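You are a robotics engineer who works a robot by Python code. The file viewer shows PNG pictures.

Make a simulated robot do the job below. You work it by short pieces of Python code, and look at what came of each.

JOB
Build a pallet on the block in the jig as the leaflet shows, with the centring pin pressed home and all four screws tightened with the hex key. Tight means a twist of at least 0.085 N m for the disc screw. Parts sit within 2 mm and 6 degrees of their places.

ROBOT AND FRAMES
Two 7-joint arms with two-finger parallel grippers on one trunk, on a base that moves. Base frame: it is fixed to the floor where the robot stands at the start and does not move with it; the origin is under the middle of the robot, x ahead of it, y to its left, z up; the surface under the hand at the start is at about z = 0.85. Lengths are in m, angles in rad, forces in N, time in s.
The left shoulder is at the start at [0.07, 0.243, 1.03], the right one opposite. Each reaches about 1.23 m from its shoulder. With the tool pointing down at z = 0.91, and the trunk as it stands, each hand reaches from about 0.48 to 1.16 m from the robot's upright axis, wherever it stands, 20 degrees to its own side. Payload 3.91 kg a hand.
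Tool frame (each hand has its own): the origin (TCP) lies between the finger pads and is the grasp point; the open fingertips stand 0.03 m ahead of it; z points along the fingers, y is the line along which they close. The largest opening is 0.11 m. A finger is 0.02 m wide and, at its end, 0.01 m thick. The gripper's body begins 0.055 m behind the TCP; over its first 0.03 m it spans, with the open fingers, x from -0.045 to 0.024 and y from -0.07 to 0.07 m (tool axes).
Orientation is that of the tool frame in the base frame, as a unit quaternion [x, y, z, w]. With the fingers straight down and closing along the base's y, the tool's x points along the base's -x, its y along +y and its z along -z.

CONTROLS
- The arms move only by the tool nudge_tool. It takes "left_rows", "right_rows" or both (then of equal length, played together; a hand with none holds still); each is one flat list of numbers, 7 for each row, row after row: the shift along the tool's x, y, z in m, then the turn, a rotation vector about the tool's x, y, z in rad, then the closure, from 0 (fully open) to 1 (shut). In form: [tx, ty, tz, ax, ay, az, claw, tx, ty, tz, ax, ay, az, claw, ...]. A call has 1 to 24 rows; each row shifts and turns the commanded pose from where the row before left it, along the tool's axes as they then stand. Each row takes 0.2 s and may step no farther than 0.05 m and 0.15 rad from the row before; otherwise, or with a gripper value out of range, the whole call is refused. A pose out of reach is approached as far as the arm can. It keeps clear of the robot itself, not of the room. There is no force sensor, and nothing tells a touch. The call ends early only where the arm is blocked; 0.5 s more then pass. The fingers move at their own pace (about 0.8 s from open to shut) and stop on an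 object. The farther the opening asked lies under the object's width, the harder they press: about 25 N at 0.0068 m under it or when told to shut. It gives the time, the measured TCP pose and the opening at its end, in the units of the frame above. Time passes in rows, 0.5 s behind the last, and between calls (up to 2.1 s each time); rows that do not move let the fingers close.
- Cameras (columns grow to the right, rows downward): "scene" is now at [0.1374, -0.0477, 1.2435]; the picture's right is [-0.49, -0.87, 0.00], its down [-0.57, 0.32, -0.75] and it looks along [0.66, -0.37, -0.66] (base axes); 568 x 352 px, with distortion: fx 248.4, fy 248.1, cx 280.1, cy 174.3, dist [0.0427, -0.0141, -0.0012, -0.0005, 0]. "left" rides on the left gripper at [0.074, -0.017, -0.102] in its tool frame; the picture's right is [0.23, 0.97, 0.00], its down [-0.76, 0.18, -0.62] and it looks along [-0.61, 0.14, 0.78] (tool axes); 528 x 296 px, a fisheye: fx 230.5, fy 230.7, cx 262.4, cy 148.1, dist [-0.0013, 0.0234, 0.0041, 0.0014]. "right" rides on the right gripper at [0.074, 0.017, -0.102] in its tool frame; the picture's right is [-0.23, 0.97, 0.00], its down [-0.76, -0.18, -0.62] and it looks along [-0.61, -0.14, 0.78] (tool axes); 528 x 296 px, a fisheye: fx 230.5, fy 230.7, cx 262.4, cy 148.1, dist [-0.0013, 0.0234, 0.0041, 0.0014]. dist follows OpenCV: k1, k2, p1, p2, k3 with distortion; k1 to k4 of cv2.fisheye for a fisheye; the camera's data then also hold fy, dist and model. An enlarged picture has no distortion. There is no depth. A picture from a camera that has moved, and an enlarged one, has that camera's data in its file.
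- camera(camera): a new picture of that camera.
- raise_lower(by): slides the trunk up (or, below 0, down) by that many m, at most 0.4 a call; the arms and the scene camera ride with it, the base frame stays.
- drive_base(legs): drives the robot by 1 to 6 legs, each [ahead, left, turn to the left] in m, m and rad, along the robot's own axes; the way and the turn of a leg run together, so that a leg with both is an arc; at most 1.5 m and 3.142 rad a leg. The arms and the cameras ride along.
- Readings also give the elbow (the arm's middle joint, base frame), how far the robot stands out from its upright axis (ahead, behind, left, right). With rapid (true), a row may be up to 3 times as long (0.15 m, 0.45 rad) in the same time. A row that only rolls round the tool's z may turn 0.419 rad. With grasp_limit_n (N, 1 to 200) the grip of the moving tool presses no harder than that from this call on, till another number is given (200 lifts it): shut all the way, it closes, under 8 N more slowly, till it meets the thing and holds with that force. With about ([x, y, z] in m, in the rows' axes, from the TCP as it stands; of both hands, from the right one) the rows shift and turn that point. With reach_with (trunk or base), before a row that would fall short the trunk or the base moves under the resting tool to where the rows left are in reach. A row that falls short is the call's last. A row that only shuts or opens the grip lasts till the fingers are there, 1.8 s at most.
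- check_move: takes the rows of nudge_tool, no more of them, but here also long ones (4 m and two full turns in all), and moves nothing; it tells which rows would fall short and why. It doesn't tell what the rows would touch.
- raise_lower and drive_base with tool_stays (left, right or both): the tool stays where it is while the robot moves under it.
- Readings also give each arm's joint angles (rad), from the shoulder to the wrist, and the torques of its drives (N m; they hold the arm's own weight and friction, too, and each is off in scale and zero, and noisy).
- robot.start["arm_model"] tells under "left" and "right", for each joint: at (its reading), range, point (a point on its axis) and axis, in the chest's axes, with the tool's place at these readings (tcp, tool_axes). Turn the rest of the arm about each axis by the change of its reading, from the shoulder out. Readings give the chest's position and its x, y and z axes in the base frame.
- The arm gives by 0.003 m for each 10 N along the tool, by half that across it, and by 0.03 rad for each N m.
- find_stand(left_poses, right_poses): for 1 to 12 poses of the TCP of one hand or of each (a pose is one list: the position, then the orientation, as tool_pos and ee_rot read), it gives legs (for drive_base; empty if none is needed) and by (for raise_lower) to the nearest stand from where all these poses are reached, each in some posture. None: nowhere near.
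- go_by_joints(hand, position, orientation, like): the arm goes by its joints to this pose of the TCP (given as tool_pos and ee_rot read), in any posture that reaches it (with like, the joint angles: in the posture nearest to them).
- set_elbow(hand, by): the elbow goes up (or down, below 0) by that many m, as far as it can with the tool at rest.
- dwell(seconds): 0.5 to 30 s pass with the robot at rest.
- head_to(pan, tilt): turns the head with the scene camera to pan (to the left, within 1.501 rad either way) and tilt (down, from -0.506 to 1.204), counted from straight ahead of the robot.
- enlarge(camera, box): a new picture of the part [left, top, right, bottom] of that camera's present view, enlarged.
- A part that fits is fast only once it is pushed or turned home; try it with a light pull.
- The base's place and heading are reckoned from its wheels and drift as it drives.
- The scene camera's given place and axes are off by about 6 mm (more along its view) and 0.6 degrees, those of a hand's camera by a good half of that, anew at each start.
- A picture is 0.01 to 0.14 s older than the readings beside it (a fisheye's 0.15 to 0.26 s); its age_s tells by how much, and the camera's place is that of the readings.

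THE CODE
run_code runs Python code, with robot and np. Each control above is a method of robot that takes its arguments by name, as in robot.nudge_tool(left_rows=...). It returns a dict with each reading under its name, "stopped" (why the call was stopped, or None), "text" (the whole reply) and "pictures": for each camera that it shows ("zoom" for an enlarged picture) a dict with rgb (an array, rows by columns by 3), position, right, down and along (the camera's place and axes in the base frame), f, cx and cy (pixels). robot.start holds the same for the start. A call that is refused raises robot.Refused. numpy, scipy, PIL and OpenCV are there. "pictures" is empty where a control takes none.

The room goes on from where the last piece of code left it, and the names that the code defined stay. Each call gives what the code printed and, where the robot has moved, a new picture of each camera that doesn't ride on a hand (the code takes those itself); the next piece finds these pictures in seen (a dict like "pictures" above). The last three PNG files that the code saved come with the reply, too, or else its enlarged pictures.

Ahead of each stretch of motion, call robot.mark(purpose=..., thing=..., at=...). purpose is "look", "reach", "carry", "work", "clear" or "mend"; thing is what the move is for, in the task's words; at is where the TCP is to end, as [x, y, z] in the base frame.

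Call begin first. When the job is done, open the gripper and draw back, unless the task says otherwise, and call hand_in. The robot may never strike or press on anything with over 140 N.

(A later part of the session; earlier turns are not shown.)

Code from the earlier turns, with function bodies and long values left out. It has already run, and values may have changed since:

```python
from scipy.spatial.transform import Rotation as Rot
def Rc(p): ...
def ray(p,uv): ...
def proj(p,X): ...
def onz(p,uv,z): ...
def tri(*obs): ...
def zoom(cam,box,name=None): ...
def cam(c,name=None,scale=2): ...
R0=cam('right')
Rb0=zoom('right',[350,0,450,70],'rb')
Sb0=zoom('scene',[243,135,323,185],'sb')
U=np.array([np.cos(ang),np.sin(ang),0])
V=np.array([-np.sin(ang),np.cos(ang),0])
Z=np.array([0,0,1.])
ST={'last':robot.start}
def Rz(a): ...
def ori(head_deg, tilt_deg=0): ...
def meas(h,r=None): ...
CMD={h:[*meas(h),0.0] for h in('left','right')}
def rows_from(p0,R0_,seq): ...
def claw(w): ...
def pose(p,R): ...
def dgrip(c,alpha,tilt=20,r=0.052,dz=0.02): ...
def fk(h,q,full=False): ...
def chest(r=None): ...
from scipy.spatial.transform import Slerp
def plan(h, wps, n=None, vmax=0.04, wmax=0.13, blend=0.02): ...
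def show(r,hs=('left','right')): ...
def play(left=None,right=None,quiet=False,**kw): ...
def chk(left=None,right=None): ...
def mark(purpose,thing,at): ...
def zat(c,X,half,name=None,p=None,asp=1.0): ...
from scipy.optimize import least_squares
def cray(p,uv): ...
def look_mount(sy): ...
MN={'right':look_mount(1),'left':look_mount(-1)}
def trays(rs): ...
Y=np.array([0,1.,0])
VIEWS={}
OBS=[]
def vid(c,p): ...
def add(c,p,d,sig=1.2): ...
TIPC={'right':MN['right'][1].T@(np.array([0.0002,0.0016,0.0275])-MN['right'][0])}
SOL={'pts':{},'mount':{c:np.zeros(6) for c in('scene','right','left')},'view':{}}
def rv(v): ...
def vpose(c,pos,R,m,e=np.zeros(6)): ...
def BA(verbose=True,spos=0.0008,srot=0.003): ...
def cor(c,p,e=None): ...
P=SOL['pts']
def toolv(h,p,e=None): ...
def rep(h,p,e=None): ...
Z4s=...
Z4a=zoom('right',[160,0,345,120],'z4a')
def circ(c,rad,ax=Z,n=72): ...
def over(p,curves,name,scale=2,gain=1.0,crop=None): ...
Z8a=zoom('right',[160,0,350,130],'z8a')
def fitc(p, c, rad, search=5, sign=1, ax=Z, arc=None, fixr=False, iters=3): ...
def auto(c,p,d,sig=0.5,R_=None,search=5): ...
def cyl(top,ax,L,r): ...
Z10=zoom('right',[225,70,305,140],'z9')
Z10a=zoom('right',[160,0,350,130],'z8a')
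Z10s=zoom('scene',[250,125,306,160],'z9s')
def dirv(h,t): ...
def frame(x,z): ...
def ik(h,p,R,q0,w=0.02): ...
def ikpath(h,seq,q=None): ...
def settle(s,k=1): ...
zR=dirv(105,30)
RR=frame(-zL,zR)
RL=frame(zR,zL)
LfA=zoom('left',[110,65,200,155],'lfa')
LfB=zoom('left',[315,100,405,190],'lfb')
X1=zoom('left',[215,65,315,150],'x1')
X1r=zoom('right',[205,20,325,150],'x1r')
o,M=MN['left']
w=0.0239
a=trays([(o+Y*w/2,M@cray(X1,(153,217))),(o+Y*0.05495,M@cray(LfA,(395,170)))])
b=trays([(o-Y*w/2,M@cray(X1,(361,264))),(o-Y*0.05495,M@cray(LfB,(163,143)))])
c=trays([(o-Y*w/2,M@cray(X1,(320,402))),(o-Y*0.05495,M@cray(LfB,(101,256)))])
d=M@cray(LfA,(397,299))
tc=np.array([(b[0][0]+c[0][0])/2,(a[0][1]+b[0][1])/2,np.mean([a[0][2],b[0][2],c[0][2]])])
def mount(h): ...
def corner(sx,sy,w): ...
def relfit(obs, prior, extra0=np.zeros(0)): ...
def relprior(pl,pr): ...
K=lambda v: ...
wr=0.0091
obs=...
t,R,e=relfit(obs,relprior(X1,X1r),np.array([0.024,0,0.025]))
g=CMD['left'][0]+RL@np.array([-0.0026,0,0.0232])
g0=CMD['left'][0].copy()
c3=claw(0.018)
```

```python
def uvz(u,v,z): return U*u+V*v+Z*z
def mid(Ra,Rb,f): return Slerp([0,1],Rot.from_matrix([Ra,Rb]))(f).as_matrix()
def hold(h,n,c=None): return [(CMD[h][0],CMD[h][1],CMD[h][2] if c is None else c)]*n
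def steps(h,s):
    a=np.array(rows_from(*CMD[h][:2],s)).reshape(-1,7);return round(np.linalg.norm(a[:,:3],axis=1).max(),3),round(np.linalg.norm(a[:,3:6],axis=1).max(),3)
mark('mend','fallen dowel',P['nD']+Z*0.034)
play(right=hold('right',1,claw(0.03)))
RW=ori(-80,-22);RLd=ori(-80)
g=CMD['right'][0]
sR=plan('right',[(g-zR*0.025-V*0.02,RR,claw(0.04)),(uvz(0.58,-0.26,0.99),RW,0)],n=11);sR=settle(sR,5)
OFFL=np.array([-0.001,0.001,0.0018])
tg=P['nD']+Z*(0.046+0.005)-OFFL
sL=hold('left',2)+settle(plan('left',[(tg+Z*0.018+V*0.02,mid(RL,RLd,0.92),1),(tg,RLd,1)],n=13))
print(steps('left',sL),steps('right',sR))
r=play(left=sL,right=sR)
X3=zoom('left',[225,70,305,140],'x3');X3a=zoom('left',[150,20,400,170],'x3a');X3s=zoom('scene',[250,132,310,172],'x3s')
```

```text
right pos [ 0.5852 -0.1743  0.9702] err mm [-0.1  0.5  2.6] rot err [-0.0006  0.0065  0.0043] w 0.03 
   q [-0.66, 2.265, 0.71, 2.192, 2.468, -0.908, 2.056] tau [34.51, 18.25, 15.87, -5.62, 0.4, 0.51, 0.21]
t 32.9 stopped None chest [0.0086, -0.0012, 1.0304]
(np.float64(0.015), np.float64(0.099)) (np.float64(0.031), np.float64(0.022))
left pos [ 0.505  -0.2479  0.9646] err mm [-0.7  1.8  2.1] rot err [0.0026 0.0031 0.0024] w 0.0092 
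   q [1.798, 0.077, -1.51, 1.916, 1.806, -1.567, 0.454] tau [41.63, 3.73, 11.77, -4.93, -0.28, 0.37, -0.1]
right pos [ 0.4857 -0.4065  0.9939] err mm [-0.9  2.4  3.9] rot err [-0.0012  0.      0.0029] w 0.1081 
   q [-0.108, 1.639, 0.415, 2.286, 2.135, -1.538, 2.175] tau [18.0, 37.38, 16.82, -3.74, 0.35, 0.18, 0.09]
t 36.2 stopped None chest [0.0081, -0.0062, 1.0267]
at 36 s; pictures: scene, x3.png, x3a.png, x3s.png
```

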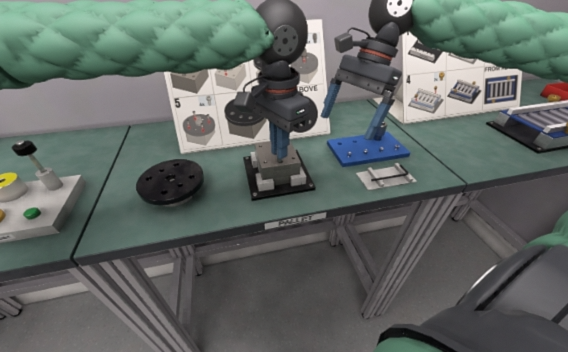

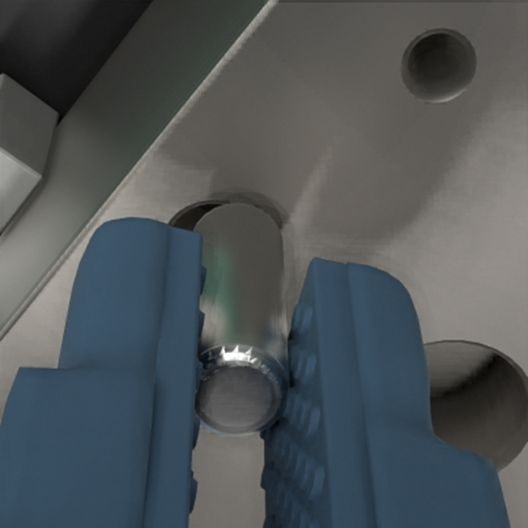

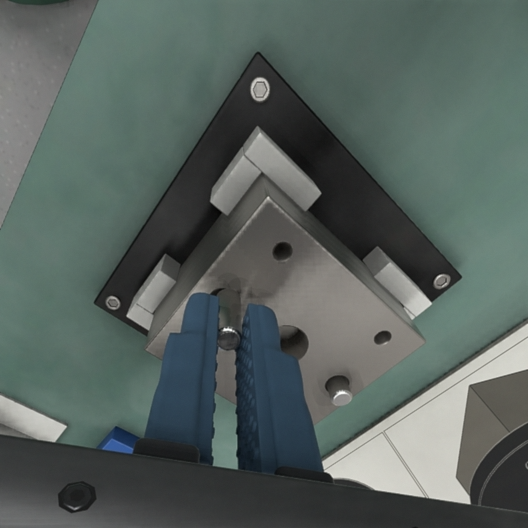

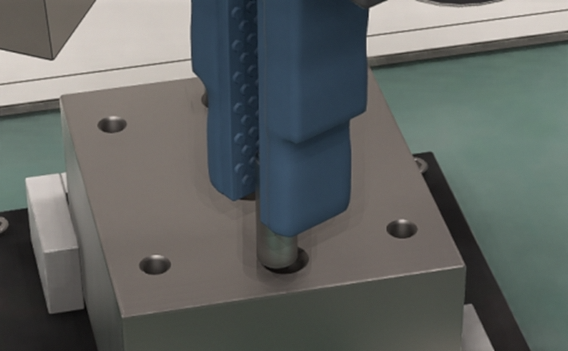

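```python
add('right',Rb0,{'jNR':(147,125),'jNL':(377,139),'jFR':(56,397),'jFL':(242,406)});add('right',Z8a,{'jNR':(9,48),'jFL':(454,363)});add('right',Z4a,{'jNR':(27,44),'jFL':(462,356),'jFR':(183,419)});add('right',Z10a,{'jFL':(452,358),'jNR':(8,45)})
add('right',Z10,{'dT':(262,291)});add('scene',Z10s,{'dT':(247,148.5)});add('scene',Sb0,{'jFL':(35,162)});add('scene',Z4s,{'jFL':(115,303)})
add('left',X3a,{'jNL':(260,89),'jFL':(442,281),'jNR':(113,302),'dT':(341,397),'cNL':(268,196),'cFL':(424,340),'cNR':(145,349),'fL':(383,338)},1.0)
add('left',X3,{'nL':(438.5,65.5)},1.0)
add('scene',X3s,{'nL':(155,264.5),'nR':(402,228.5),'fL':(112,124),'cNL':(122,317),'cNR':(465,265),'cFL':(60,95)},1.0)
BA();t,Rt=rep('left',X3)
qh,qs=cor('left',X3),cor('scene',X3s)
def dowel_fit(qh,topuv,Rt,t,y0=0.0):
    o,d=ray(qh,topuv);return o,d
o,d=ray(qh,(238,394));cv=[]
X=o+d*(0.0165-(Rt.T@(o-t))[2])/(Rt.T@d)[2];print(Rt.T@(X-t),X-P['nD'])
cv=cyl(X,-Rt[:,2],0.03,0.005)+[circ(P['nD'],.0059,n=40)]
over(qh,cv,'o1',3,1.5,(130,160,360,460));over(qs,cv,'o2',5,1.5,(220,150,350,300))
```

```text
rms 0.4774062179388413 bad [('right', 'cFL', array([-3. ,  0.4]))]
scene [ 0.      0.004   0.0024  0.0074 -0.0087  0.0003]
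right [-0.002  -0.0004  0.0026  0.0057  0.0024  0.0011]
left [ 0.0012 -0.0015  0.0057 -0.005   0.0005  0.0001]
('scene', np.float64(0.1392), np.float64(-0.0462), np.float64(1.243)) [ 0.0002 -0.0001 -0.0002 -0.0003 -0.      0.0007]
('scene', np.float64(0.1381), np.float64(-0.0474), np.float64(1.2443)) [ 0.     -0.0001 -0.      0.0004 -0.0006 -0.0001]
('scene', np.float64(0.1374), np.float64(-0.0477), np.float64(1.2435)) [-0.0006  0.0004  0.0003 -0.0006 -0.0001  0.0005]
('scene', np.float64(0.1388), np.float64(-0.0461), np.float64(1.243)) [ 0.0003 -0.0001 -0.0002 -0.0003 -0.      0.0007]
('right', np.float64(0.4851), np.float64(-0.4208), np.float64(1.0071)) [ 0.0002 -0.0004 -0.0004  0.      0.0009  0.0006]
('right', np.float64(0.4757), np.float64(-0.4623), np.float64(0.9971)) [-0.0006  0.0002  0.0003 -0.0002  0.0023 -0.    ]
('right', np.float64(0.5167), np.float64(-0.4156), np.float64(1.0006)) [-0.0009  0.0017  0.0019  0.0024  0.001  -0.0003]
('right', np.float64(0.4836), np.float64(-0.4216), np.float64(1.0541)) [ 0.001  -0.0007 -0.0024  0.0007 -0.0016 -0.0013]
('left', np.float64(0.4735), np.float64(-0.1788), np.float64(1.0659)) [ 0.0017  0.0016  0.0005 -0.0008 -0.0039  0.0016]
('right', np.float64(0.4353), np.float64(-0.5199), np.float64(1.3109)) [ 0.0001  0.      0.0005  0.0027 -0.0001  0.0006]
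('right', np.float64(0.507), np.float64(-0.2323), np.float64(1.08)) [-0.0003 -0.0003  0.0003 -0.0023  0.0011 -0.0004]
('right', np.float64(0.506), np.float64(-0.2298), np.float64(1.0654)) [-0.0009 -0.0006  0.0005 -0.0021  0.0006  0.0004]
('scene', np.float64(0.1369), np.float64(-0.0499), np.float64(1.2416)) [ 0.0002 -0.0001 -0.0001  0.0005 -0.0001  0.0001]
('scene', np.float64(0.1384), np.float64(-0.0471), np.float64(1.2432)) [-0.0001  0.0002  0.     -0.0002 -0.0002 -0.0003]
('right', np.float64(0.5053), np.float64(-0.2304), np.float64(1.0706)) [ 0.0002 -0.0007 -0.0029  0.      0.0005 -0.0003]
('scene', np.float64(0.1388), np.float64(-0.0475), np.float64(1.2446)) [ 0.0001 -0.0002 -0.0001  0.0004 -0.0006 -0.0006]
('scene', np.float64(0.1391), np.float64(-0.0462), np.float64(1.244)) [-0.0002  0.      0.0002  0.0003 -0.      0.0001]
tool by view [ 0.5054 -0.2468  0.9643] minus cmd mm [-0.4  2.9  1.8] rot [ 0.0016 -0.0012  0.0058] tip [ 0.5054 -0.2467  0.9343]
[0.0012 0.0003 0.0165] [0.0013 0.0037 0.0347]
at 36 s; pictures: o1.png, o2.png
```

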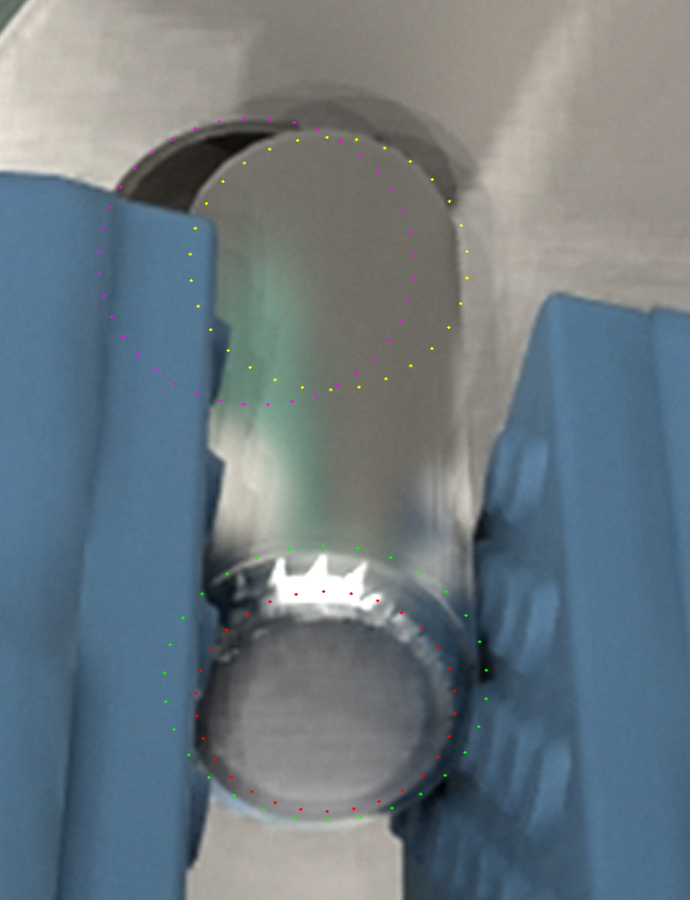

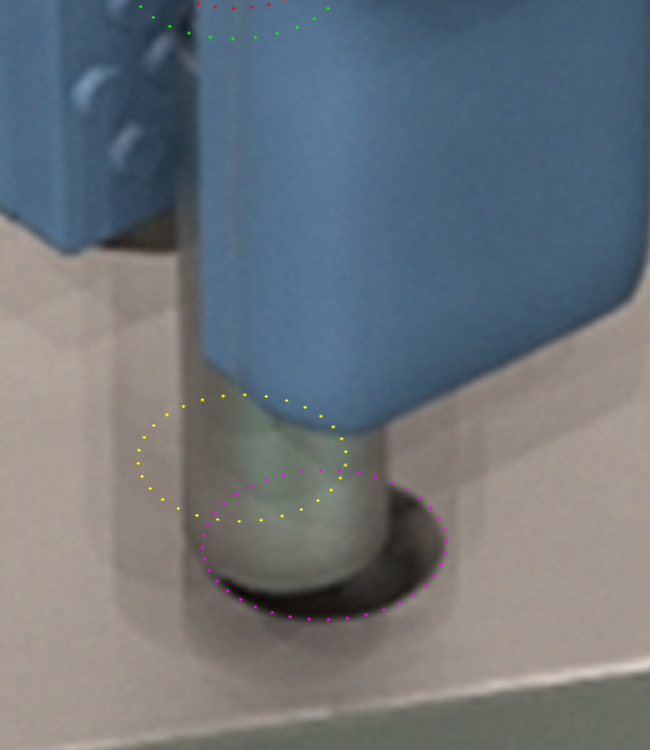

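```python
b=tri((qh,(237.3,245)),(qs,(277.2,255)));print(b,b[0]-P['nD'],Rt.T@(b[0]-t))
for uh,us in[((202,233),(260.4,221.4)),((314,257),(233.6,200.8))]:
    c=tri((qh,uh),(qs,us));print(c,Rt.T@(c[0]-t))
```

```text
(array([ 0.5064, -0.2482,  0.9129]), [0.00020143925963487914, 0.00020143925963495035]) [ 0.0022  0.001  -0.0002] [-0.0017  0.0006  0.0515]
(array([ 0.4991, -0.24  ,  0.9307]), [0.00017109688496978417, 0.00017109688496960178]) [ 0.0077 -0.005   0.0336]
(array([ 0.5106, -0.2387,  0.9297]), [0.0003972404089526906, 0.000397240408952674]) [0.0069 0.0065 0.0346]
at 36 s; pictures: none, as the robot has not moved
```

```python
r=robot.dwell(seconds=0.5);ST['last']=r;show(r)
X4=zoom('left',[225,70,305,140],'x3');X4a=zoom('left',[150,20,400,170],'x3a');X4s=zoom('scene',[250,132,310,172],'x3s')
print(np.abs(X4['rgb'].astype(int)-X3['rgb']).mean(),np.abs(X4s['rgb'].astype(int)-X3s['rgb']).mean(),X4['position'],X3['position'],X4s['position'],X3s['position'])
```

```text
left pos [ 0.5051 -0.2481  0.9647] err mm [-0.6  1.6  2.2] rot err [-0.0002  0.0028  0.0024] w 0.0092 
   q [1.798, 0.079, -1.51, 1.916, 1.805, -1.566, 0.454] tau [40.88, 3.75, 11.23, -4.65, -0.18, 0.6, -0.43]
right pos [ 0.4855 -0.4068  0.9938] err mm [-1.1  2.1  3.8] rot err [ 0.0003 -0.0012  0.0026] w 0.1081 
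   q [-0.108, 1.637, 0.415, 2.286, 2.135, -1.538, 2.175] tau [17.16, 38.62, 15.67, -3.94, 0.42, 0.5, 0.15]
t 36.7 stopped None chest [0.008, -0.0061, 1.0267]
12.19266409358739 1.5598507951794336 [ 0.4735 -0.1789  1.0658] [ 0.4735 -0.1788  1.0659] [ 0.1368 -0.0499  1.2416] [ 0.1369 -0.0499  1.2416]
at 37 s; pictures: scene, x3.png, x3a.png, x3s.png
```

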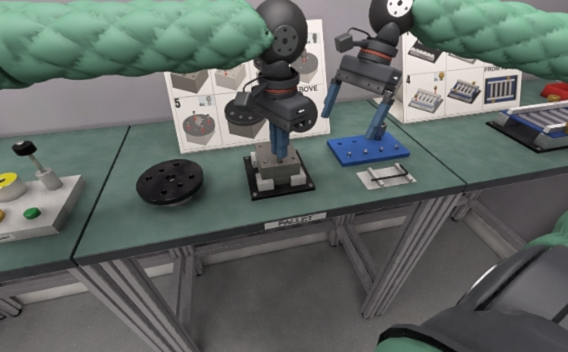

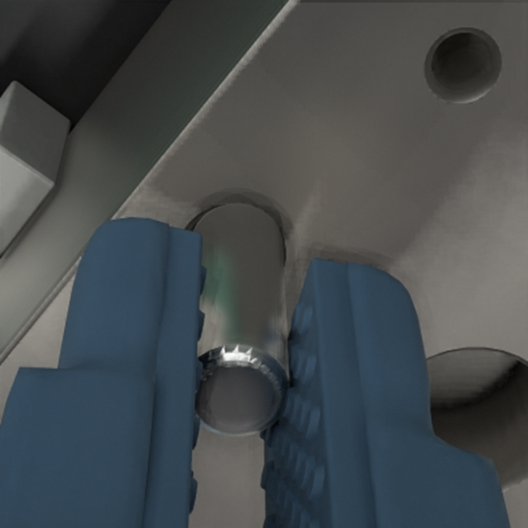

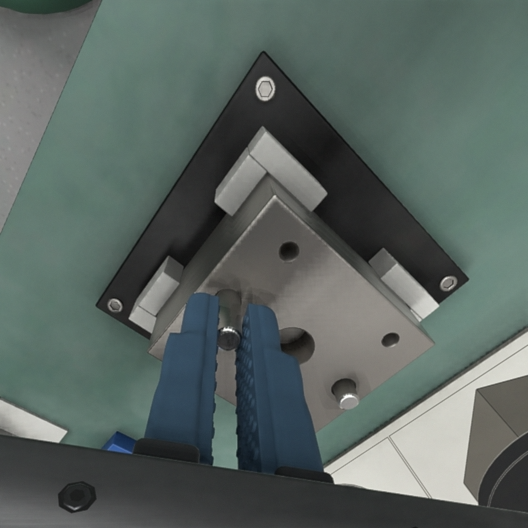

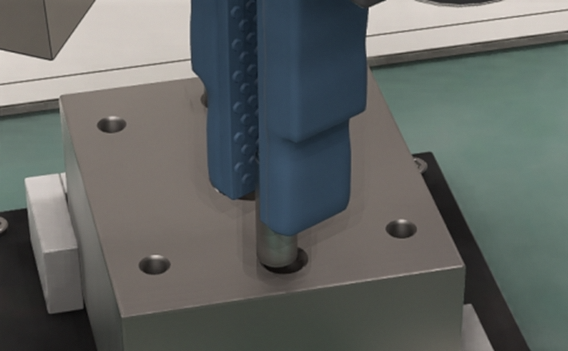

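```python
STALE={k for k in VIEWS if k[0]!='scene' and k!=vid('right',R0)}
def BA(verbose=False,spos=0.0008,srot=0.003,rel=1.0):
    cnt={}
    for v,n,d,s in OBS: cnt.setdefault(n,set()).add(v)
    names=[n for n in cnt if len(cnt[n])>1 or n in SOL['pts']];ob=[o for o in OBS if o[1] in names];vs=list(dict.fromkeys(o[0] for o in ob));cs=['scene','right','left']
    P0=[SOL['pts'][n] if n in SOL['pts'] else trays([(VIEWS[v][1],VIEWS[v][2]@d) for v,m,d,s in ob if m==n])[0] for n in names]
    x0=np.r_[np.ravel([SOL['mount'][c] for c in cs]),np.ravel([SOL['view'].get(v,np.zeros(6)) for v in vs]),np.ravel(P0)]
    vi=np.array([vs.index(o[0]) for o in ob]);ni=np.array([names.index(o[1]) for o in ob]);dd=np.array([o[2] for o in ob]);sg=np.array([o[3] for o in ob])
    ci=np.array([cs.index(v[0]) for v in vs]);O0=np.array([VIEWS[v][1] for v in vs]);Q0=np.array([VIEWS[v][2] for v in vs])
    se=np.array([[0.003]*3+[0.006]*3 if v in STALE else [spos]*3+[srot]*3 for v in vs]);P0=np.array(P0)
    def f(x):
        m=x[:18].reshape(3,6);e=x[18:18+6*len(vs)].reshape(-1,6);Pp=x[18+6*len(vs):].reshape(-1,3)
        O=O0+np.einsum('nij,nj->ni',Q0,m[ci,:3])+e[:,:3];Q=rv(e[:,3:])@Q0@rv(m[ci,3:])
        Yc=np.einsum('nji,nj->ni',Q[vi],Pp[ni]-O[vi])
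        r=((Yc[:,:2]/Yc[:,2:]-dd[:,:2]/dd[:,2:])/sg[:,None]).ravel()
        pr=[m[0]/np.r_[.004,.004,.007,[.007]*3],m[1]/np.r_[.0025,.0025,.004,[.004]*3],m[2]/np.r_[.0025,.0025,.004,[.004]*3],(e/se).ravel(),(Pp-P0).ravel()/0.05]
        for h,tc in TIPC.items():
            o,M=vpose(h,*MN[h],m[cs.index(h)]);pr.append((o+M@tc-[0,0,0.03])/[.0004,.0002,.0007])
        return np.concatenate([r]+pr)
    s=least_squares(f,x0,x_scale=1e-3,loss='soft_l1',f_scale=2.0,max_nfev=15);x=s.x
    for i,c in enumerate(cs): SOL['mount'][c]=x[6*i:6*i+6]
    SOL['view']={v:x[18+6*i:24+6*i] for i,v in enumerate(vs)};SOL['pts'].update({n:x[18+6*len(vs)+3*i:][:3] for i,n in enumerate(names)})
    r=f(x)[:2*len(ob)].reshape(-1,2)
    print('rms',round(np.sqrt((r**2).mean()),2),'bad',[(ob[i][0][0],ob[i][1],np.round(r[i],1)) for i in np.where(abs(r).max(1)>3.2)[0]])
    if verbose:
        for c in cs: print(c,SOL['mount'][c])
        for v in vs: print(v[0],np.array(v[1:4]),SOL['view'][v])
add('left',X4a,{'jNL':(265,88),'jFL':(448,284),'jNR':(114,306),'dT':(349,402),'cNL':(275,194),'cFL':(435,345),'cNR':(148,353),'fL':(391,340)},1.0)
add('left',X4,{'nL':(463,65)},1.0)
add('scene',X4s,{'nL':(154.5,264.5),'nR':(401.5,228.5),'fL':(111.5,124),'cNL':(121.5,317),'cNR':(464.5,265),'cFL':(59.5,95)},1.0)
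BA(True);t,Rt=rep('left',X4)
qh,qs=cor('left',X4),cor('scene',X4s)
b=tri((qh,(240,245)),(qs,(276.7,254.5)));print(b,b[0]-P['nD'],Rt.T@(b[0]-t))
for uh,us in[((202,233),(260,221)),((314,257),(233.2,200.5))]:
    c=tri((qh,uh),(qs,us));print(c,Rt.T@(c[0]-t))
cv=cyl(b[0]-Rt[:,2]*0.029,-Rt[:,2],0.03,0.005)+[circ(P['nD'],.0059,n=40)]
over(qh,cv,'o1',3,1.5,(130,160,360,460));over(qs,cv,'o2',5,1.5,(220,150,350,300))
```

```text
rms 0.46 bad []
scene [-0.0002  0.0035  0.002   0.0074 -0.0077  0.0005]
right [-0.0018  0.      0.0021  0.0068  0.0016  0.0016]
left [ 0.001  -0.0018  0.0074 -0.0001  0.0007  0.0004]
scene [ 0.1374 -0.0477  1.2435] [-0.0006  0.0004  0.0003 -0.0005 -0.0001  0.0003]
right [ 0.4353 -0.5199  1.3109] [-0.      0.0002  0.0004  0.0032  0.0007  0.0005]
right [ 0.4836 -0.4216  1.0541] [ 0.0004 -0.0009 -0.0021  0.0021 -0.0002 -0.0013]
scene [ 0.1381 -0.0474  1.2443] [ 0.     -0.0002 -0.      0.0004 -0.0005 -0.0002]
right [ 0.4851 -0.4208  1.0071] [-0.0003 -0.0006  0.0001  0.0015  0.0035  0.0007]
scene [ 0.1384 -0.0471  1.2432] [-0.0001  0.0001  0.     -0.0002 -0.0001 -0.0004]
right [ 0.507  -0.2323  1.08  ] [-0.0008 -0.0005  0.0007 -0.0027  0.0016 -0.0006]
scene [ 0.1391 -0.0462  1.244 ] [-0.0002  0.      0.0001  0.0003 -0.0001 -0.    ]
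right [ 0.4757 -0.4623  0.9971] [-0.0014  0.0005  0.001  -0.0003  0.0036 -0.0001]
right [ 0.506  -0.2298  1.0654] [-0.0016 -0.0006  0.001  -0.0033  0.0003  0.0004]
scene [ 0.1392 -0.0462  1.243 ] [ 0.0002 -0.0001 -0.0002 -0.0002 -0.0001  0.0005]
right [ 0.5053 -0.2304  1.0706] [-0.0003 -0.0009 -0.0026 -0.0001  0.0011 -0.0005]
scene [ 0.1388 -0.0461  1.243 ] [ 0.0003 -0.0001 -0.0002 -0.0002 -0.0001  0.0006]
right [ 0.5167 -0.4156  1.0006] [-0.0019  0.0019  0.0027  0.0027  0.0002 -0.0005]
scene [ 0.1388 -0.0475  1.2446] [ 0.0001 -0.0002 -0.0001  0.0003 -0.0005 -0.0005]
left [ 0.4735 -0.1788  1.0659] [ 0.0011  0.0034  0.0026 -0.0124 -0.005   0.0007]
scene [ 0.1369 -0.0499  1.2416] [ 0.0001  0.     -0.      0.0001  0.      0.0002]
left [ 0.4735 -0.1789  1.0658] [ 0.0004 -0.0004 -0.0005  0.0021  0.      0.0002]
scene [ 0.1368 -0.0499  1.2416] [ 0.0002  0.     -0.      0.0001  0.      0.0004]
tool by view [ 0.5037 -0.2488  0.963 ] minus cmd mm [-2.1  0.9  0.6] rot [0.0029 0.0017 0.0043] tip [ 0.5036 -0.2487  0.933 ]
(array([ 0.5035, -0.2471,  0.9161]), [0.00012130838210558219, 0.00012130838210552644]) [0.     0.0021 0.0019] [0.0015 0.0002 0.0469]
(array([ 0.4964, -0.2391,  0.9339]), [2.6229102768605887e-05, 2.6229102768622865e-05]) [ 0.0107 -0.0054  0.0292]
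(array([ 0.5072, -0.2376,  0.9333]), [0.00012520846644173872, 0.00012520846644179648]) [0.0102 0.0055 0.0298]
at 37 s; pictures: o1.png, o2.png
```

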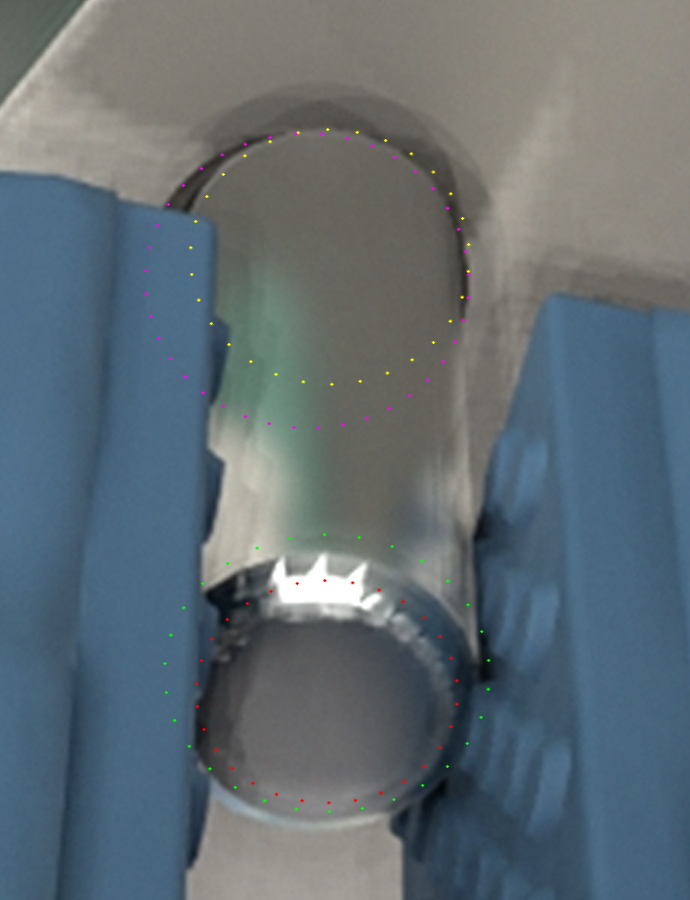

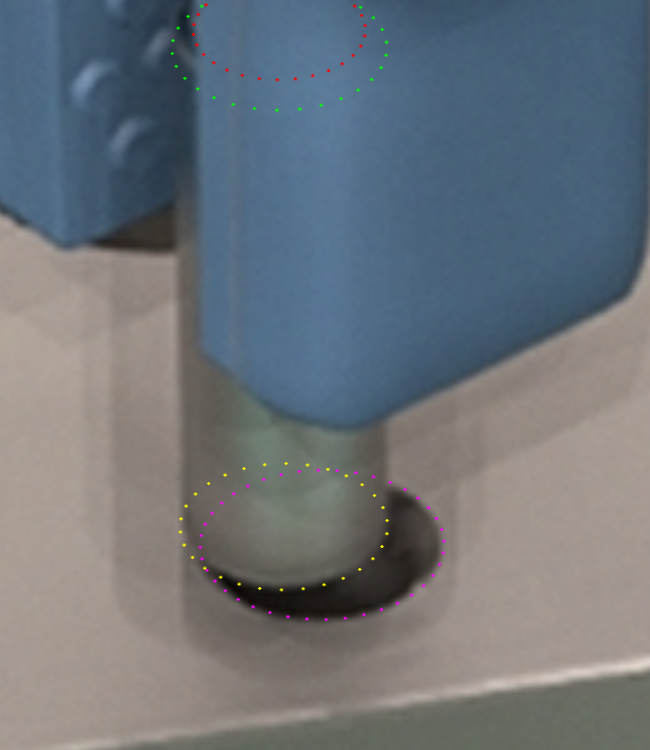

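```python
g=CMD['left'][0]+np.array([0.0001,-0.0021,0])
mark('work','recovered dowel',g-Z*0.013)
r=play(left=[(g+Z*0.0005,RLd,1)]*2+[(g-Z*d,RLd,1) for d in(0.001,0.003,0.006,0.009,0.012)])
X5s=zoom('scene',[250,132,310,172],'x3s')
```

```text
left pos [ 0.5051 -0.2492  0.9526] err mm [-0.7  2.6  2.1] rot err [ 0.0015 -0.0013  0.0024] w 0.0092 
   q [1.785, 0.073, -1.522, 1.92, 1.785, -1.557, 0.459] tau [40.95, 1.1, 9.55, -1.68, 0.36, 0.81, 0.02]
t 38.5 stopped None chest [0.0083, -0.006, 1.0267]
at 38 s; pictures: scene, x3s.png
```

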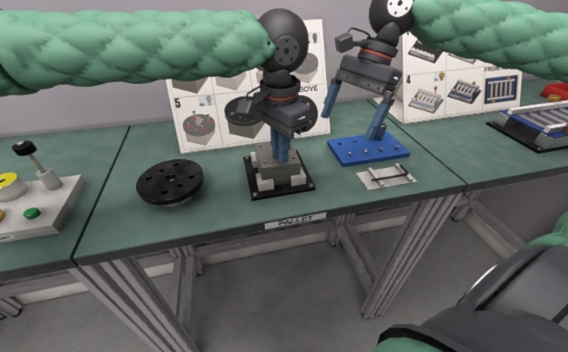

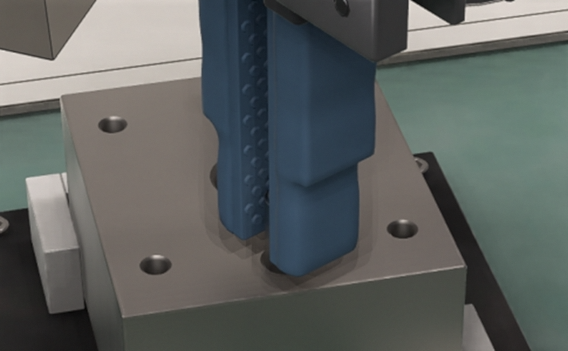

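```python
g=CMD['left'][0].copy()
r=play(left=[(g-Z*0.0035,RLd,1),(g-Z*0.0035,RLd,1),(g-Z*0.0035,RLd,claw(0.022))])
def dv(a): return np.array([np.cos(np.radians(a)),np.sin(np.radians(a)),0])
def dgrip(c,alpha,zc,r=0.039,tilt=20):
    # inner tip corners at radius r along the hands' axis and height zc
    out={}
    for h,sg in(('left',1),('right',-1)):
        R=ori(alpha-180,tilt*sg);cn=np.r_[c[:2],zc]+dv(alpha)*r*sg
        out[h]=(cn-R@np.array([-0.0095*sg,0,0.03]),R)
    return out
Dc=P['DC'].copy();print(Dc,np.degrees(np.arctan2(*(P['DdA']-P['DdB'])[1::-1])),np.degrees(np.arctan2(*(P['fD']-P['nD'])[1::-1])))
for al in(100,105):
  G0=dgrip(Dc,al,0.881);G1=dgrip(P['C'],al-35,0.916)
  for h in G0:
    print(al,h,ikpath(h,plan(h,[(*G0[h],0)])[::2]),ikpath(h,plan(h,[(*G0[h],0),(*G1[h],0)])[::2]))
  chk(left=[(G0['left'][0]+Z*0.06,G0['left'][1],0),(*G0['left'],0),(*G1['left'],0)],right=[(G0['right'][0]+Z*0.06,G0['right'][1],0),(*G0['right'],0),(*G1['right'],0)])
X6s=zoom('scene',[250,132,310,172],'x3s')
```

```text
left pos [ 0.504  -0.2512  0.9477] err mm [-1.8  0.6  0.7] rot err [0.0028 0.0002 0.0024] w 0.022 
   q [1.782, 0.072, -1.534, 1.923, 1.778, -1.546, 0.461] tau [42.15, 2.89, 10.91, -4.45, -0.13, 0.23, -0.08]
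t 39.4 stopped None chest [0.0084, -0.0056, 1.0321]
[ 0.5896 -0.0363  0.8934] 19.341914375358893 -15.744410690174833
100 left (array([ 1.61,  0.73, -1.5 ,  2.23,  1.62, -1.29,  0.12]), np.float64(0.0)) (array([ 1.61,  0.28, -1.45,  1.94,  1.77, -1.35, -0.33]), np.float64(0.0))
100 right (array([-0.78,  2.5 ,  0.74,  2.18,  2.25, -0.75,  2.38]), np.float64(0.0)) (array([-0.21,  2.17,  0.18,  2.41,  2.08, -0.78,  2.77]), np.float64(0.0))
every row is in reach
105 left (array([ 1.62,  0.72, -1.51,  2.25,  1.59, -1.29,  0.23]), np.float64(0.0)) (array([ 1.62,  0.28, -1.45,  1.96,  1.75, -1.33, -0.24]), np.float64(0.0))
105 right (array([-0.8 ,  2.5 ,  0.76,  2.16,  2.27, -0.79,  2.28]), np.float64(0.0)) (array([-0.24,  2.13,  0.22,  2.38,  2.1 , -0.83,  2.68]), np.float64(0.0))
every row is in reach
at 39 s; pictures: scene, x3s.png
```

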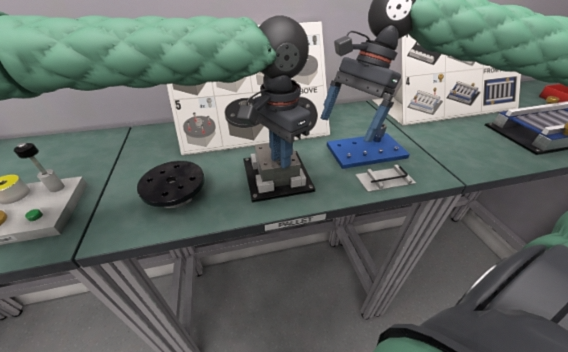

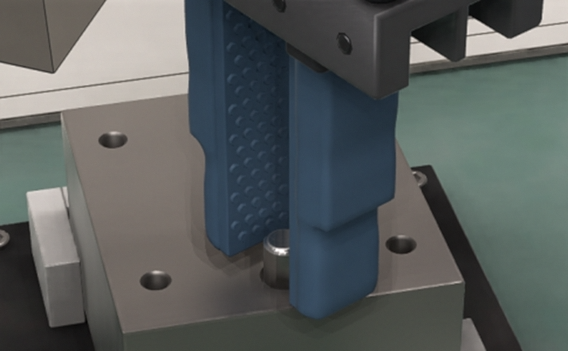

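```python
AL=104
G0=dgrip(Dc,AL,0.881);OFFS={'left':np.array([-0.0018,0.001,0.0012]),'right':np.array([-0.0012,0.0015,0.0022])}
gl,Rl=G0['left'];gr,Rr=G0['right'];gl=gl-OFFS['left'];gr=gr-OFFS['right']
mark('reach','disc',gl)
g=CMD['left'][0]
sL=settle(plan('left',[(g+Z*0.035,RLd,claw(0.025)),(gl+Z*0.065-V*0.03,Rl,0),(gl+Z*0.022,Rl,0)],n=13),4)
sR=hold('right',2)+settle(plan('right',[(gr+Z*0.07-V*0.05,Rr,0),(gr+Z*0.022,Rr,0)],n=13),2)
print(steps('left',sL),steps('right',sR),min((a[0]-b[0])@V for a,b in zip(sL,sR)))
r=play(left=sL,right=sR)
r=robot.dwell(seconds=0.5);ST['last']=r
A1=zoom('right',[130,0,400,170],'a1');A1l=zoom('left',[130,30,400,230],'a1l');A1s=zoom('scene',[122,135,222,215],'a1s')
```

```text
(np.float64(0.032), np.float64(0.045)) (np.float64(0.034), np.float64(0.009)) 0.10153067470334129
left pos [0.5756 0.0196 0.9299] err mm [-1.7  0.4  3.2] rot err [0.0038 0.0021 0.0015] w 0.108 
   q [1.625, 0.733, -1.442, 2.258, 1.627, -1.335, 0.215] tau [38.92, -1.19, 8.71, -0.79, -0.23, 0.62, -0.09]
right pos [ 0.6054 -0.094   0.9272] err mm [0.5 0.2 1.5] rot err [-0.0002  0.0056  0.0014] w 0.1081 
   q [-0.803, 2.457, 0.836, 2.166, 2.25, -0.862, 2.344] tau [39.02, 9.99, 15.16, -7.09, 0.46, 0.41, 0.14]
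t 43.6 stopped None chest [0.0098, -0.0006, 1.0293]
at 44 s; pictures: scene, a1.png, a1l.png, a1s.png
```

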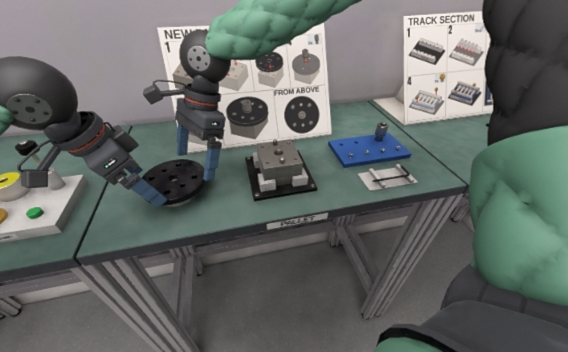

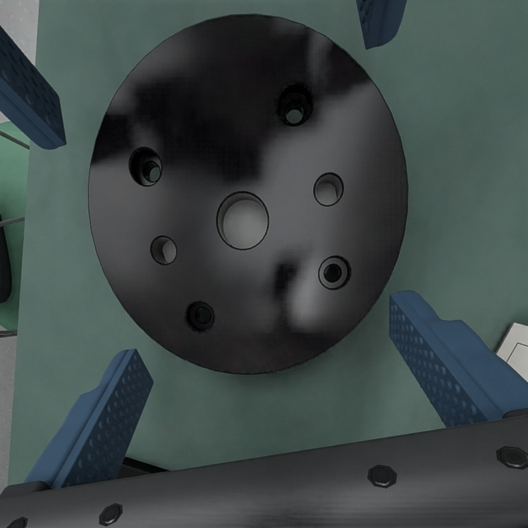

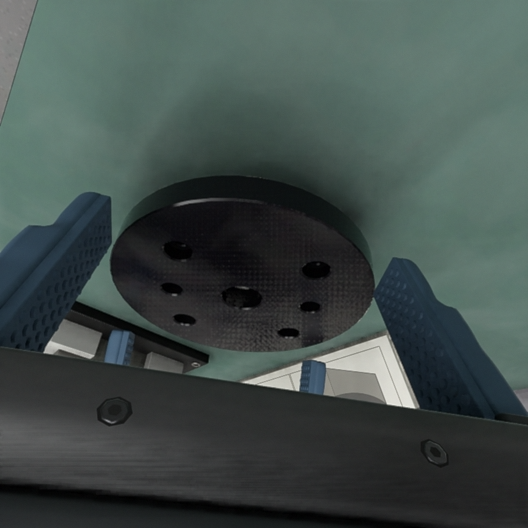

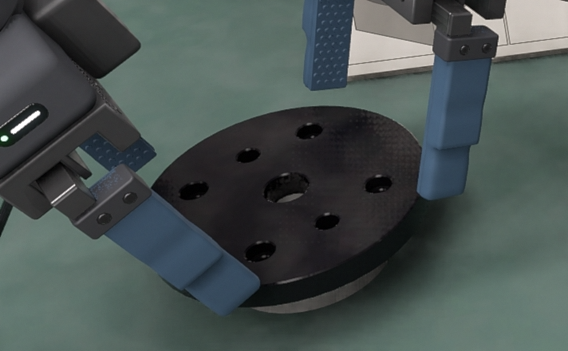

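```python
A1z=zoom('right',[190,15,320,135],'a1z')
add('right',A1,{'DdA':(328.5,189),'DdB':(163.5,250),'DC':(242.5,220.5),'DA':(295,104),'DD':(146,166.5),'DB':(334.5,272.5),'DCc':(200,316)},0.8)
add('left',A1l,{'DA':(317,269),'DD':(177,250),'DdA':(310,307),'DdB':(171,289),'DC':(242,297),'DB':(289,333),'DCc':(184,320)},1.2)
add('scene',A1s,{'DC':(287,187),'DA':(194,190),'DdA':(248,155),'DB':(310,131),'DCc':(378,184),'DdB':(327,221),'DD':(260,250)},1.5)
BA();q=cor('right',A1)
c,rad,res,m=fitc(q,P['DC'],0.0645,8,sign=0);print('rim',c,rad,res,P['DC']);RDISC=rad
for n in('DdA','DdB','DC','DB'):print(n,P[n],fitc(q,P[n],{'DC':0.0108,'DB':0.0068}.get(n,0.006),3,sign=0)[1:])
for h,p in(('left',A1l),('right',A1)):
    t,Rt=rep(h,p);sg=1 if h=='left' else -1
    for sy in(-1,1):
        X=t+Rt@corner(-sg,sy,0.108);print('  corner',X,'radial',np.linalg.norm((X-c)[:2]),'along',(X-c)@dv(AL),'across',(X-c)@dv(AL-90))
ql=cor('left',A1l);over(ql,[circ(c,rad,n=90),circ(c-Z*0.0135,rad,n=90)],'o1',3,1.5,(90,150,400,370))
```

```text
rms 0.45 bad []
rim [ 0.5907 -0.0354  0.8922] 0.06582436279578528 7.242434855150165e-05 [ 0.5908 -0.0352  0.8922]
DdA [ 0.6249 -0.0235  0.8924] (np.float64(0.006009477534688873), 6.6039209242830035e-06, 72)
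DdB [ 0.557  -0.0473  0.8927] (np.float64(0.00572622776940469), 0.00010782433990572104, 89)
DC [ 0.5908 -0.0352  0.8922] (np.float64(0.010776369445366146), 0.00011000128424400873, 90)
DB [ 0.6304 -0.0545  0.8923] (np.float64(0.006959087703535325), 9.987082095227681e-06, 90)
tool by view [0.5751 0.0185 0.928 ] minus cmd mm [-2.2 -0.7  1.2] rot [0.0031 0.0021 0.0005] tip [0.5775 0.0086 0.8997]
  corner [ 0.5266 -0.0133  0.903 ] radial 0.06779637115665815 along 0.036943923461850076 across -0.0568462352425938
  corner [0.6328 0.0132 0.9029] radial 0.06427240551549461 along 0.037000748462338806 across 0.052553655667088604
tool by view [ 0.6032 -0.0939  0.9275] minus cmd mm [-1.7  0.3  1.7] rot [-0.0045  0.0047 -0.    ] tip [ 0.6006 -0.084   0.8993]
  corner [ 0.5454 -0.0886  0.9028] radial 0.06990568174472649 along -0.04063839919333895 across -0.056879916061803516
  corner [ 0.6515 -0.0621  0.9022] radial 0.06640834041819711 along -0.040643485198445156 across 0.05251832811526774
at 44 s; pictures: a1z.png, o1.png
```

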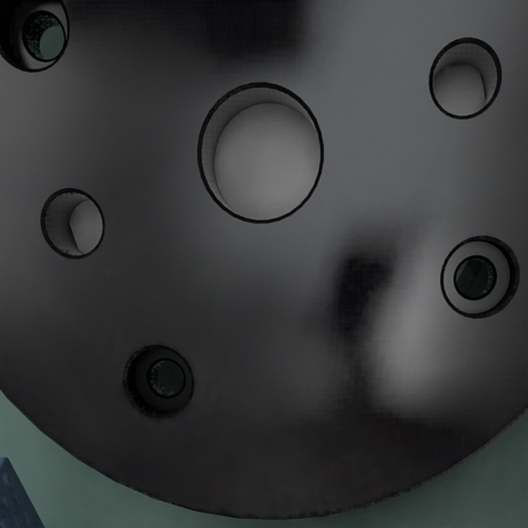

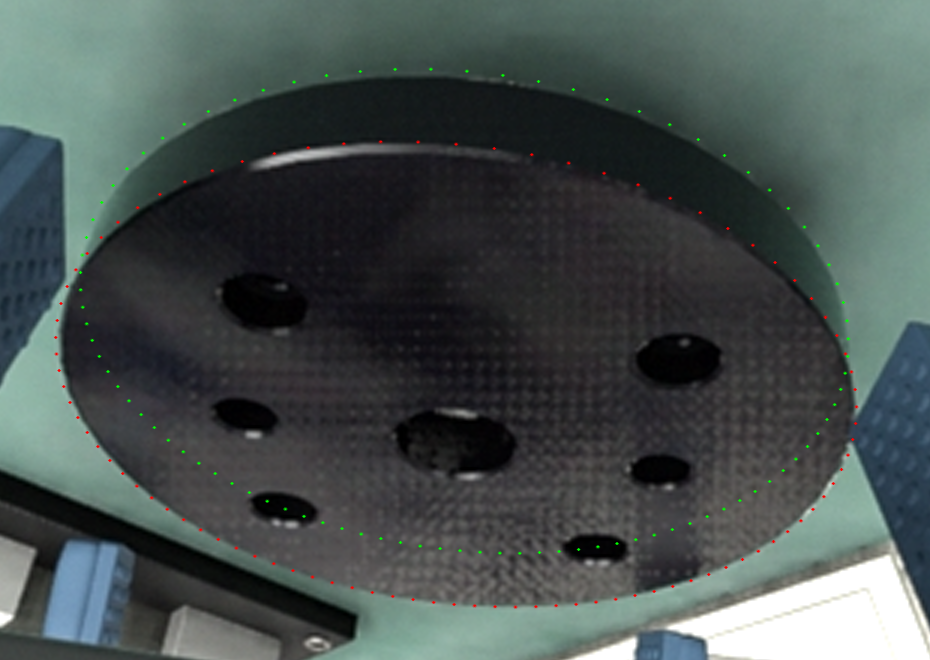

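```python
gl=CMD['left'][0]+dv(AL)*0.004+dv(AL-90)*0.0021;gr=CMD['right'][0]-dv(AL)*0.0004+dv(AL-90)*0.0022
sL=[(gl-Z*d,Rl,0) for d in(0.002,0.007,0.014,0.019,0.021,0.021)];sR=[(gr-Z*d,Rr,0) for d in(0.002,0.007,0.014,0.0185,0.0205,0.0205)]
r=play(left=sL,right=sR)
r=play(left=hold('left',1,claw(0.085)),right=hold('right',1,claw(0.085)),grasp_limit_n=200)
r=robot.dwell(seconds=0.5);ST['last']=r;show(r)
A2=zoom('right',[130,0,400,170],'a1');A2l=zoom('left',[130,30,400,230],'a1l');A2s=zoom('scene',[122,135,222,215],'a1s')
```

```text
left pos [0.5778 0.0244 0.909 ] err mm [-0.6  0.8  3.3] rot err [0.0038 0.0021 0.0015] w 0.108 
   q [1.597, 0.744, -1.457, 2.265, 1.592, -1.321, 0.206] tau [36.88, -2.11, 9.89, -0.84, -0.2, 0.37, -0.36]
right pos [ 0.6056 -0.0924  0.9079] err mm [-1.5  1.7  2.7] rot err [-0.0002  0.0056  0.0014] w 0.1081 
   q [-0.826, 2.47, 0.817, 2.166, 2.225, -0.829, 2.346] tau [40.92, 9.66, 14.84, -5.78, 0.25, 0.39, 0.14]
t 45.7 stopped None chest [0.0099, -0.0005, 1.0293]
left pos [0.5761 0.0292 0.9088] err mm [-2.3  5.6  3.1] rot err [ 0.0221  0.0073 -0.0063] w 0.0947 
   q [1.6, 0.749, -1.459, 2.264, 1.604, -1.337, 0.192] tau [38.27, -9.89, 10.15, -1.56, -1.25, 4.14, -0.01]
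right pos [ 0.6083 -0.0974  0.9087] err mm [ 1.2 -3.3  3.5] rot err [-0.0154  0.0016  0.0055] w 0.0889 
   q [-0.819, 2.468, 0.81, 2.164, 2.22, -0.841, 2.339] tau [37.57, 15.51, 21.81, -1.33, 2.75, 3.29, 0.28]
t 47.0 stopped None chest [0.0098, -0.0005, 1.0293]
left pos [0.5761 0.0292 0.9088] err mm [-2.3  5.6  3.1] rot err [ 0.0221  0.0073 -0.0063] w 0.0941 
   q [1.6, 0.749, -1.459, 2.264, 1.604, -1.337, 0.192] tau [38.56, -10.62, 11.85, -2.96, -1.33, 4.16, 0.52]
right pos [ 0.6082 -0.0975  0.9087] err mm [ 1.1 -3.4  3.5] rot err [-0.0154  0.0016  0.0055] w 0.0885 
   q [-0.819, 2.468, 0.81, 2.164, 2.22, -0.841, 2.339] tau [38.41, 16.42, 21.11, -0.57, 2.38, 4.06, 0.38]
t 47.5 stopped None chest [0.0098, -0.0005, 1.0293]
at 48 s; pictures: scene, a1.png, a1l.png, a1s.png
```

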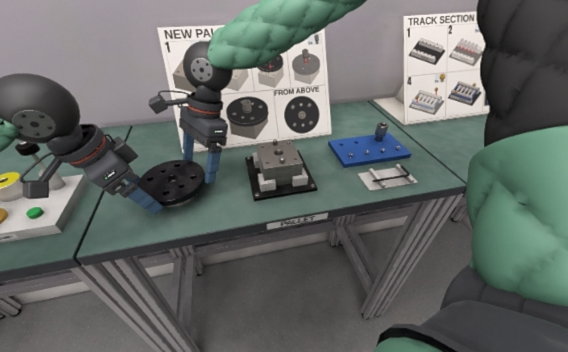

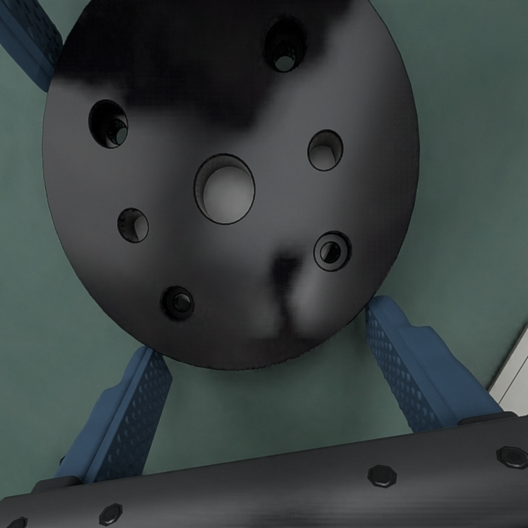

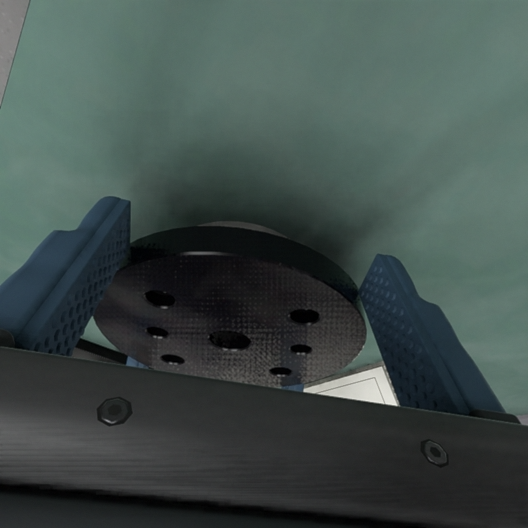

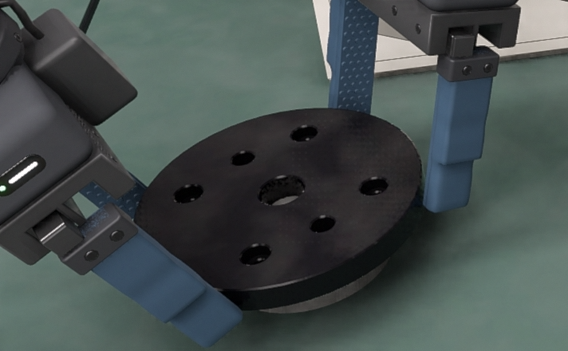

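```python
gl=CMD['left'][0].copy();gr=CMD['right'][0].copy();cd=claw(0.085)
mark('carry','disc',dgrip(P['C'],AL-35,0.917)['left'][0])
r=play(left=settle([(gl+Z*d,Rl,cd) for d in(0.001,0.003,0.006)],3),right=settle([(gr+Z*d,Rr,cd) for d in(0.001,0.003,0.006)],3))
A3=zoom('right',[130,0,400,170],'a1');A3l=zoom('left',[130,30,400,230],'a1l');A3s=zoom('scene',[122,135,222,215],'a1s')
```

```text
left pos [0.5756 0.0291 0.9135] err mm [-2.8  5.5  1.8] rot err [ 0.0249  0.0076 -0.0062] w 0.094 
   q [1.607, 0.745, -1.454, 2.264, 1.613, -1.344, 0.195] tau [38.98, -9.07, 13.72, -2.89, -1.31, 4.61, 0.08]
right pos [ 0.6083 -0.0991  0.913 ] err mm [ 1.2 -5.   1.8] rot err [-0.0199  0.0017  0.0098] w 0.0885 
   q [-0.812, 2.466, 0.813, 2.164, 2.225, -0.85, 2.339] tau [40.5, 15.9, 23.79, -2.48, 2.86, 3.94, 0.34]
t 48.8 stopped None chest [0.0102, -0.0006, 1.0293]
at 49 s; pictures: scene, a1.png, a1l.png, a1s.png
```

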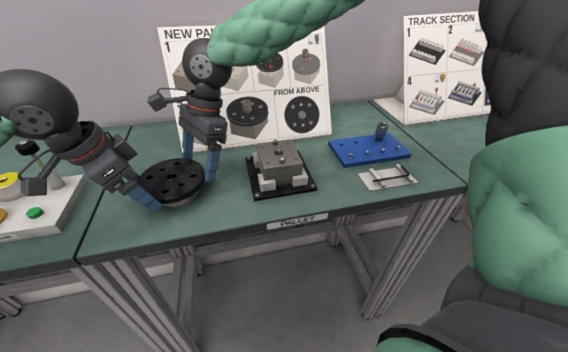

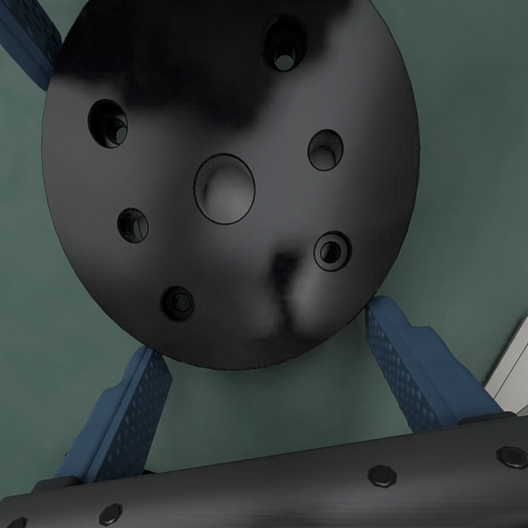

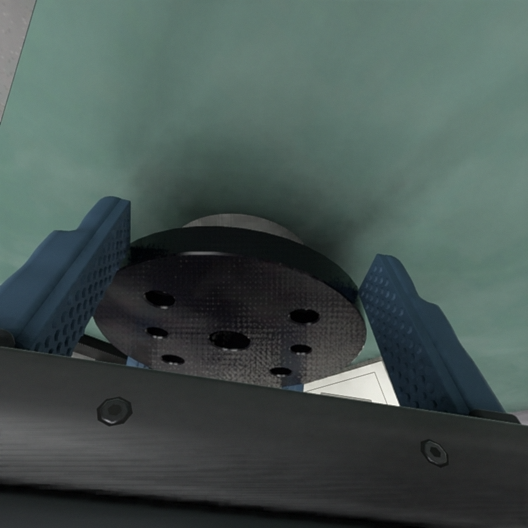

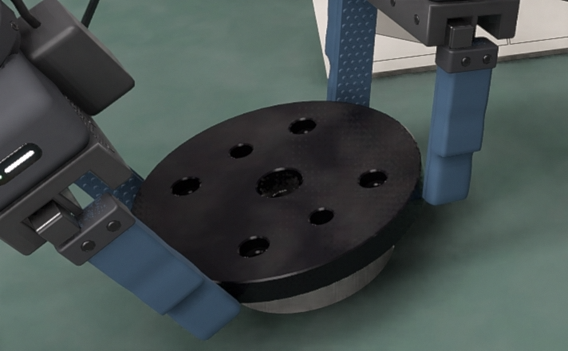

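```python
qr,ql,qs=cor('right',A3),cor('left',A3l),cor('scene',A3s)
hh={'DdA':((325.5,150),(301,349),(241,150)),'DdB':((133,226),(157,332),(321,215.5)),'DC':((224.5,189),(229,340),(279,182))}
Q={n:tri((qr,a),(ql,b),(qs,c)) for n,(a,b,c) in hh.items()};print(Q)
dc=np.mean([Q[n][0] for n in Q],0);e=onz(qr,hh['DdA'][0],dc[2])-onz(qr,hh['DdB'][0],dc[2]);th=np.arctan2(e[1],e[0]);e=P['fD']-P['nD'];thB=np.arctan2(e[1],e[0]);print(dc,np.degrees([th,thB]))
def both(dc,wps,n,**kw):
    # move both hands as one body; wps: (disc centre, yaw change)
    CMD['o']=[dc,np.eye(3),0];s=plan('o',[(p,Rz(a),0) for p,a in wps],n=n,**kw)
    return {h:[(p+R@(CMD[h][0]-dc),R@CMD[h][1],CMD[h][2]) for p,R,c in s] for h in('left','right')}
tgt=P['C']+Z*(0.0106+0.013+0.005);da=thB-th
S=both(dc,[(dc+Z*0.035,da*0.05),(dc+Z*0.063-V*0.04,da*0.25),(tgt+Z*0.017+V*0.02,da*0.97),(tgt,da)],21,blend=0.015)
print(steps('left',S['left']),steps('right',S['right']));chk(**S)
r=play(left=settle(S['left'],3),right=settle(S['right'],3))
A4=zoom('right',[150,0,370,130],'a1');A4l=zoom('left',[130,30,400,230],'a1l');A4s=zoom('scene',[228,110,328,190],'a1s')
```

```text
{'DdA': (array([ 0.6249, -0.0213,  0.8965]), [0.00015444035426278536, 0.0003049138555062162, 0.0003827021195011459]), 'DdB': (array([ 0.5568, -0.0457,  0.8965]), [0.00019276435090264388, 0.000579851461981069, 0.000572114106220085]), 'DC': (array([ 0.5907, -0.0332,  0.8964]), [0.00020384919832045766, 0.0006509146511908109, 0.000530537148958103])}
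[ 0.5908 -0.0334  0.8965] [ 19.93   -15.7642]
(np.float64(0.016), np.float64(0.04)) (np.float64(0.016), np.float64(0.04))
every row is in reach
left pos [ 0.5637 -0.1984  0.9585] err mm [2.2 6.8 1.1] rot err [ 0.0296 -0.0067 -0.0041] w 0.09 
   q [1.644, 0.278, -1.417, 1.951, 1.78, -1.396, -0.265] tau [45.07, -16.45, 15.16, 1.5, 1.4, 5.74, 0.14]
right pos [ 0.5138 -0.3223  0.9595] err mm [-2.4 -4.7  2.6] rot err [-0.0179  0.0141 -0.001 ] w 0.0886 
   q [-0.248, 1.93, 0.389, 2.398, 1.995, -1.087, 2.833] tau [23.55, 31.72, 21.14, -2.48, 1.94, 6.77, 0.27]
t 53.7 stopped None chest [0.009, -0.0036, 1.0286]
at 54 s; pictures: scene, a1.png, a1l.png, a1s.png
```

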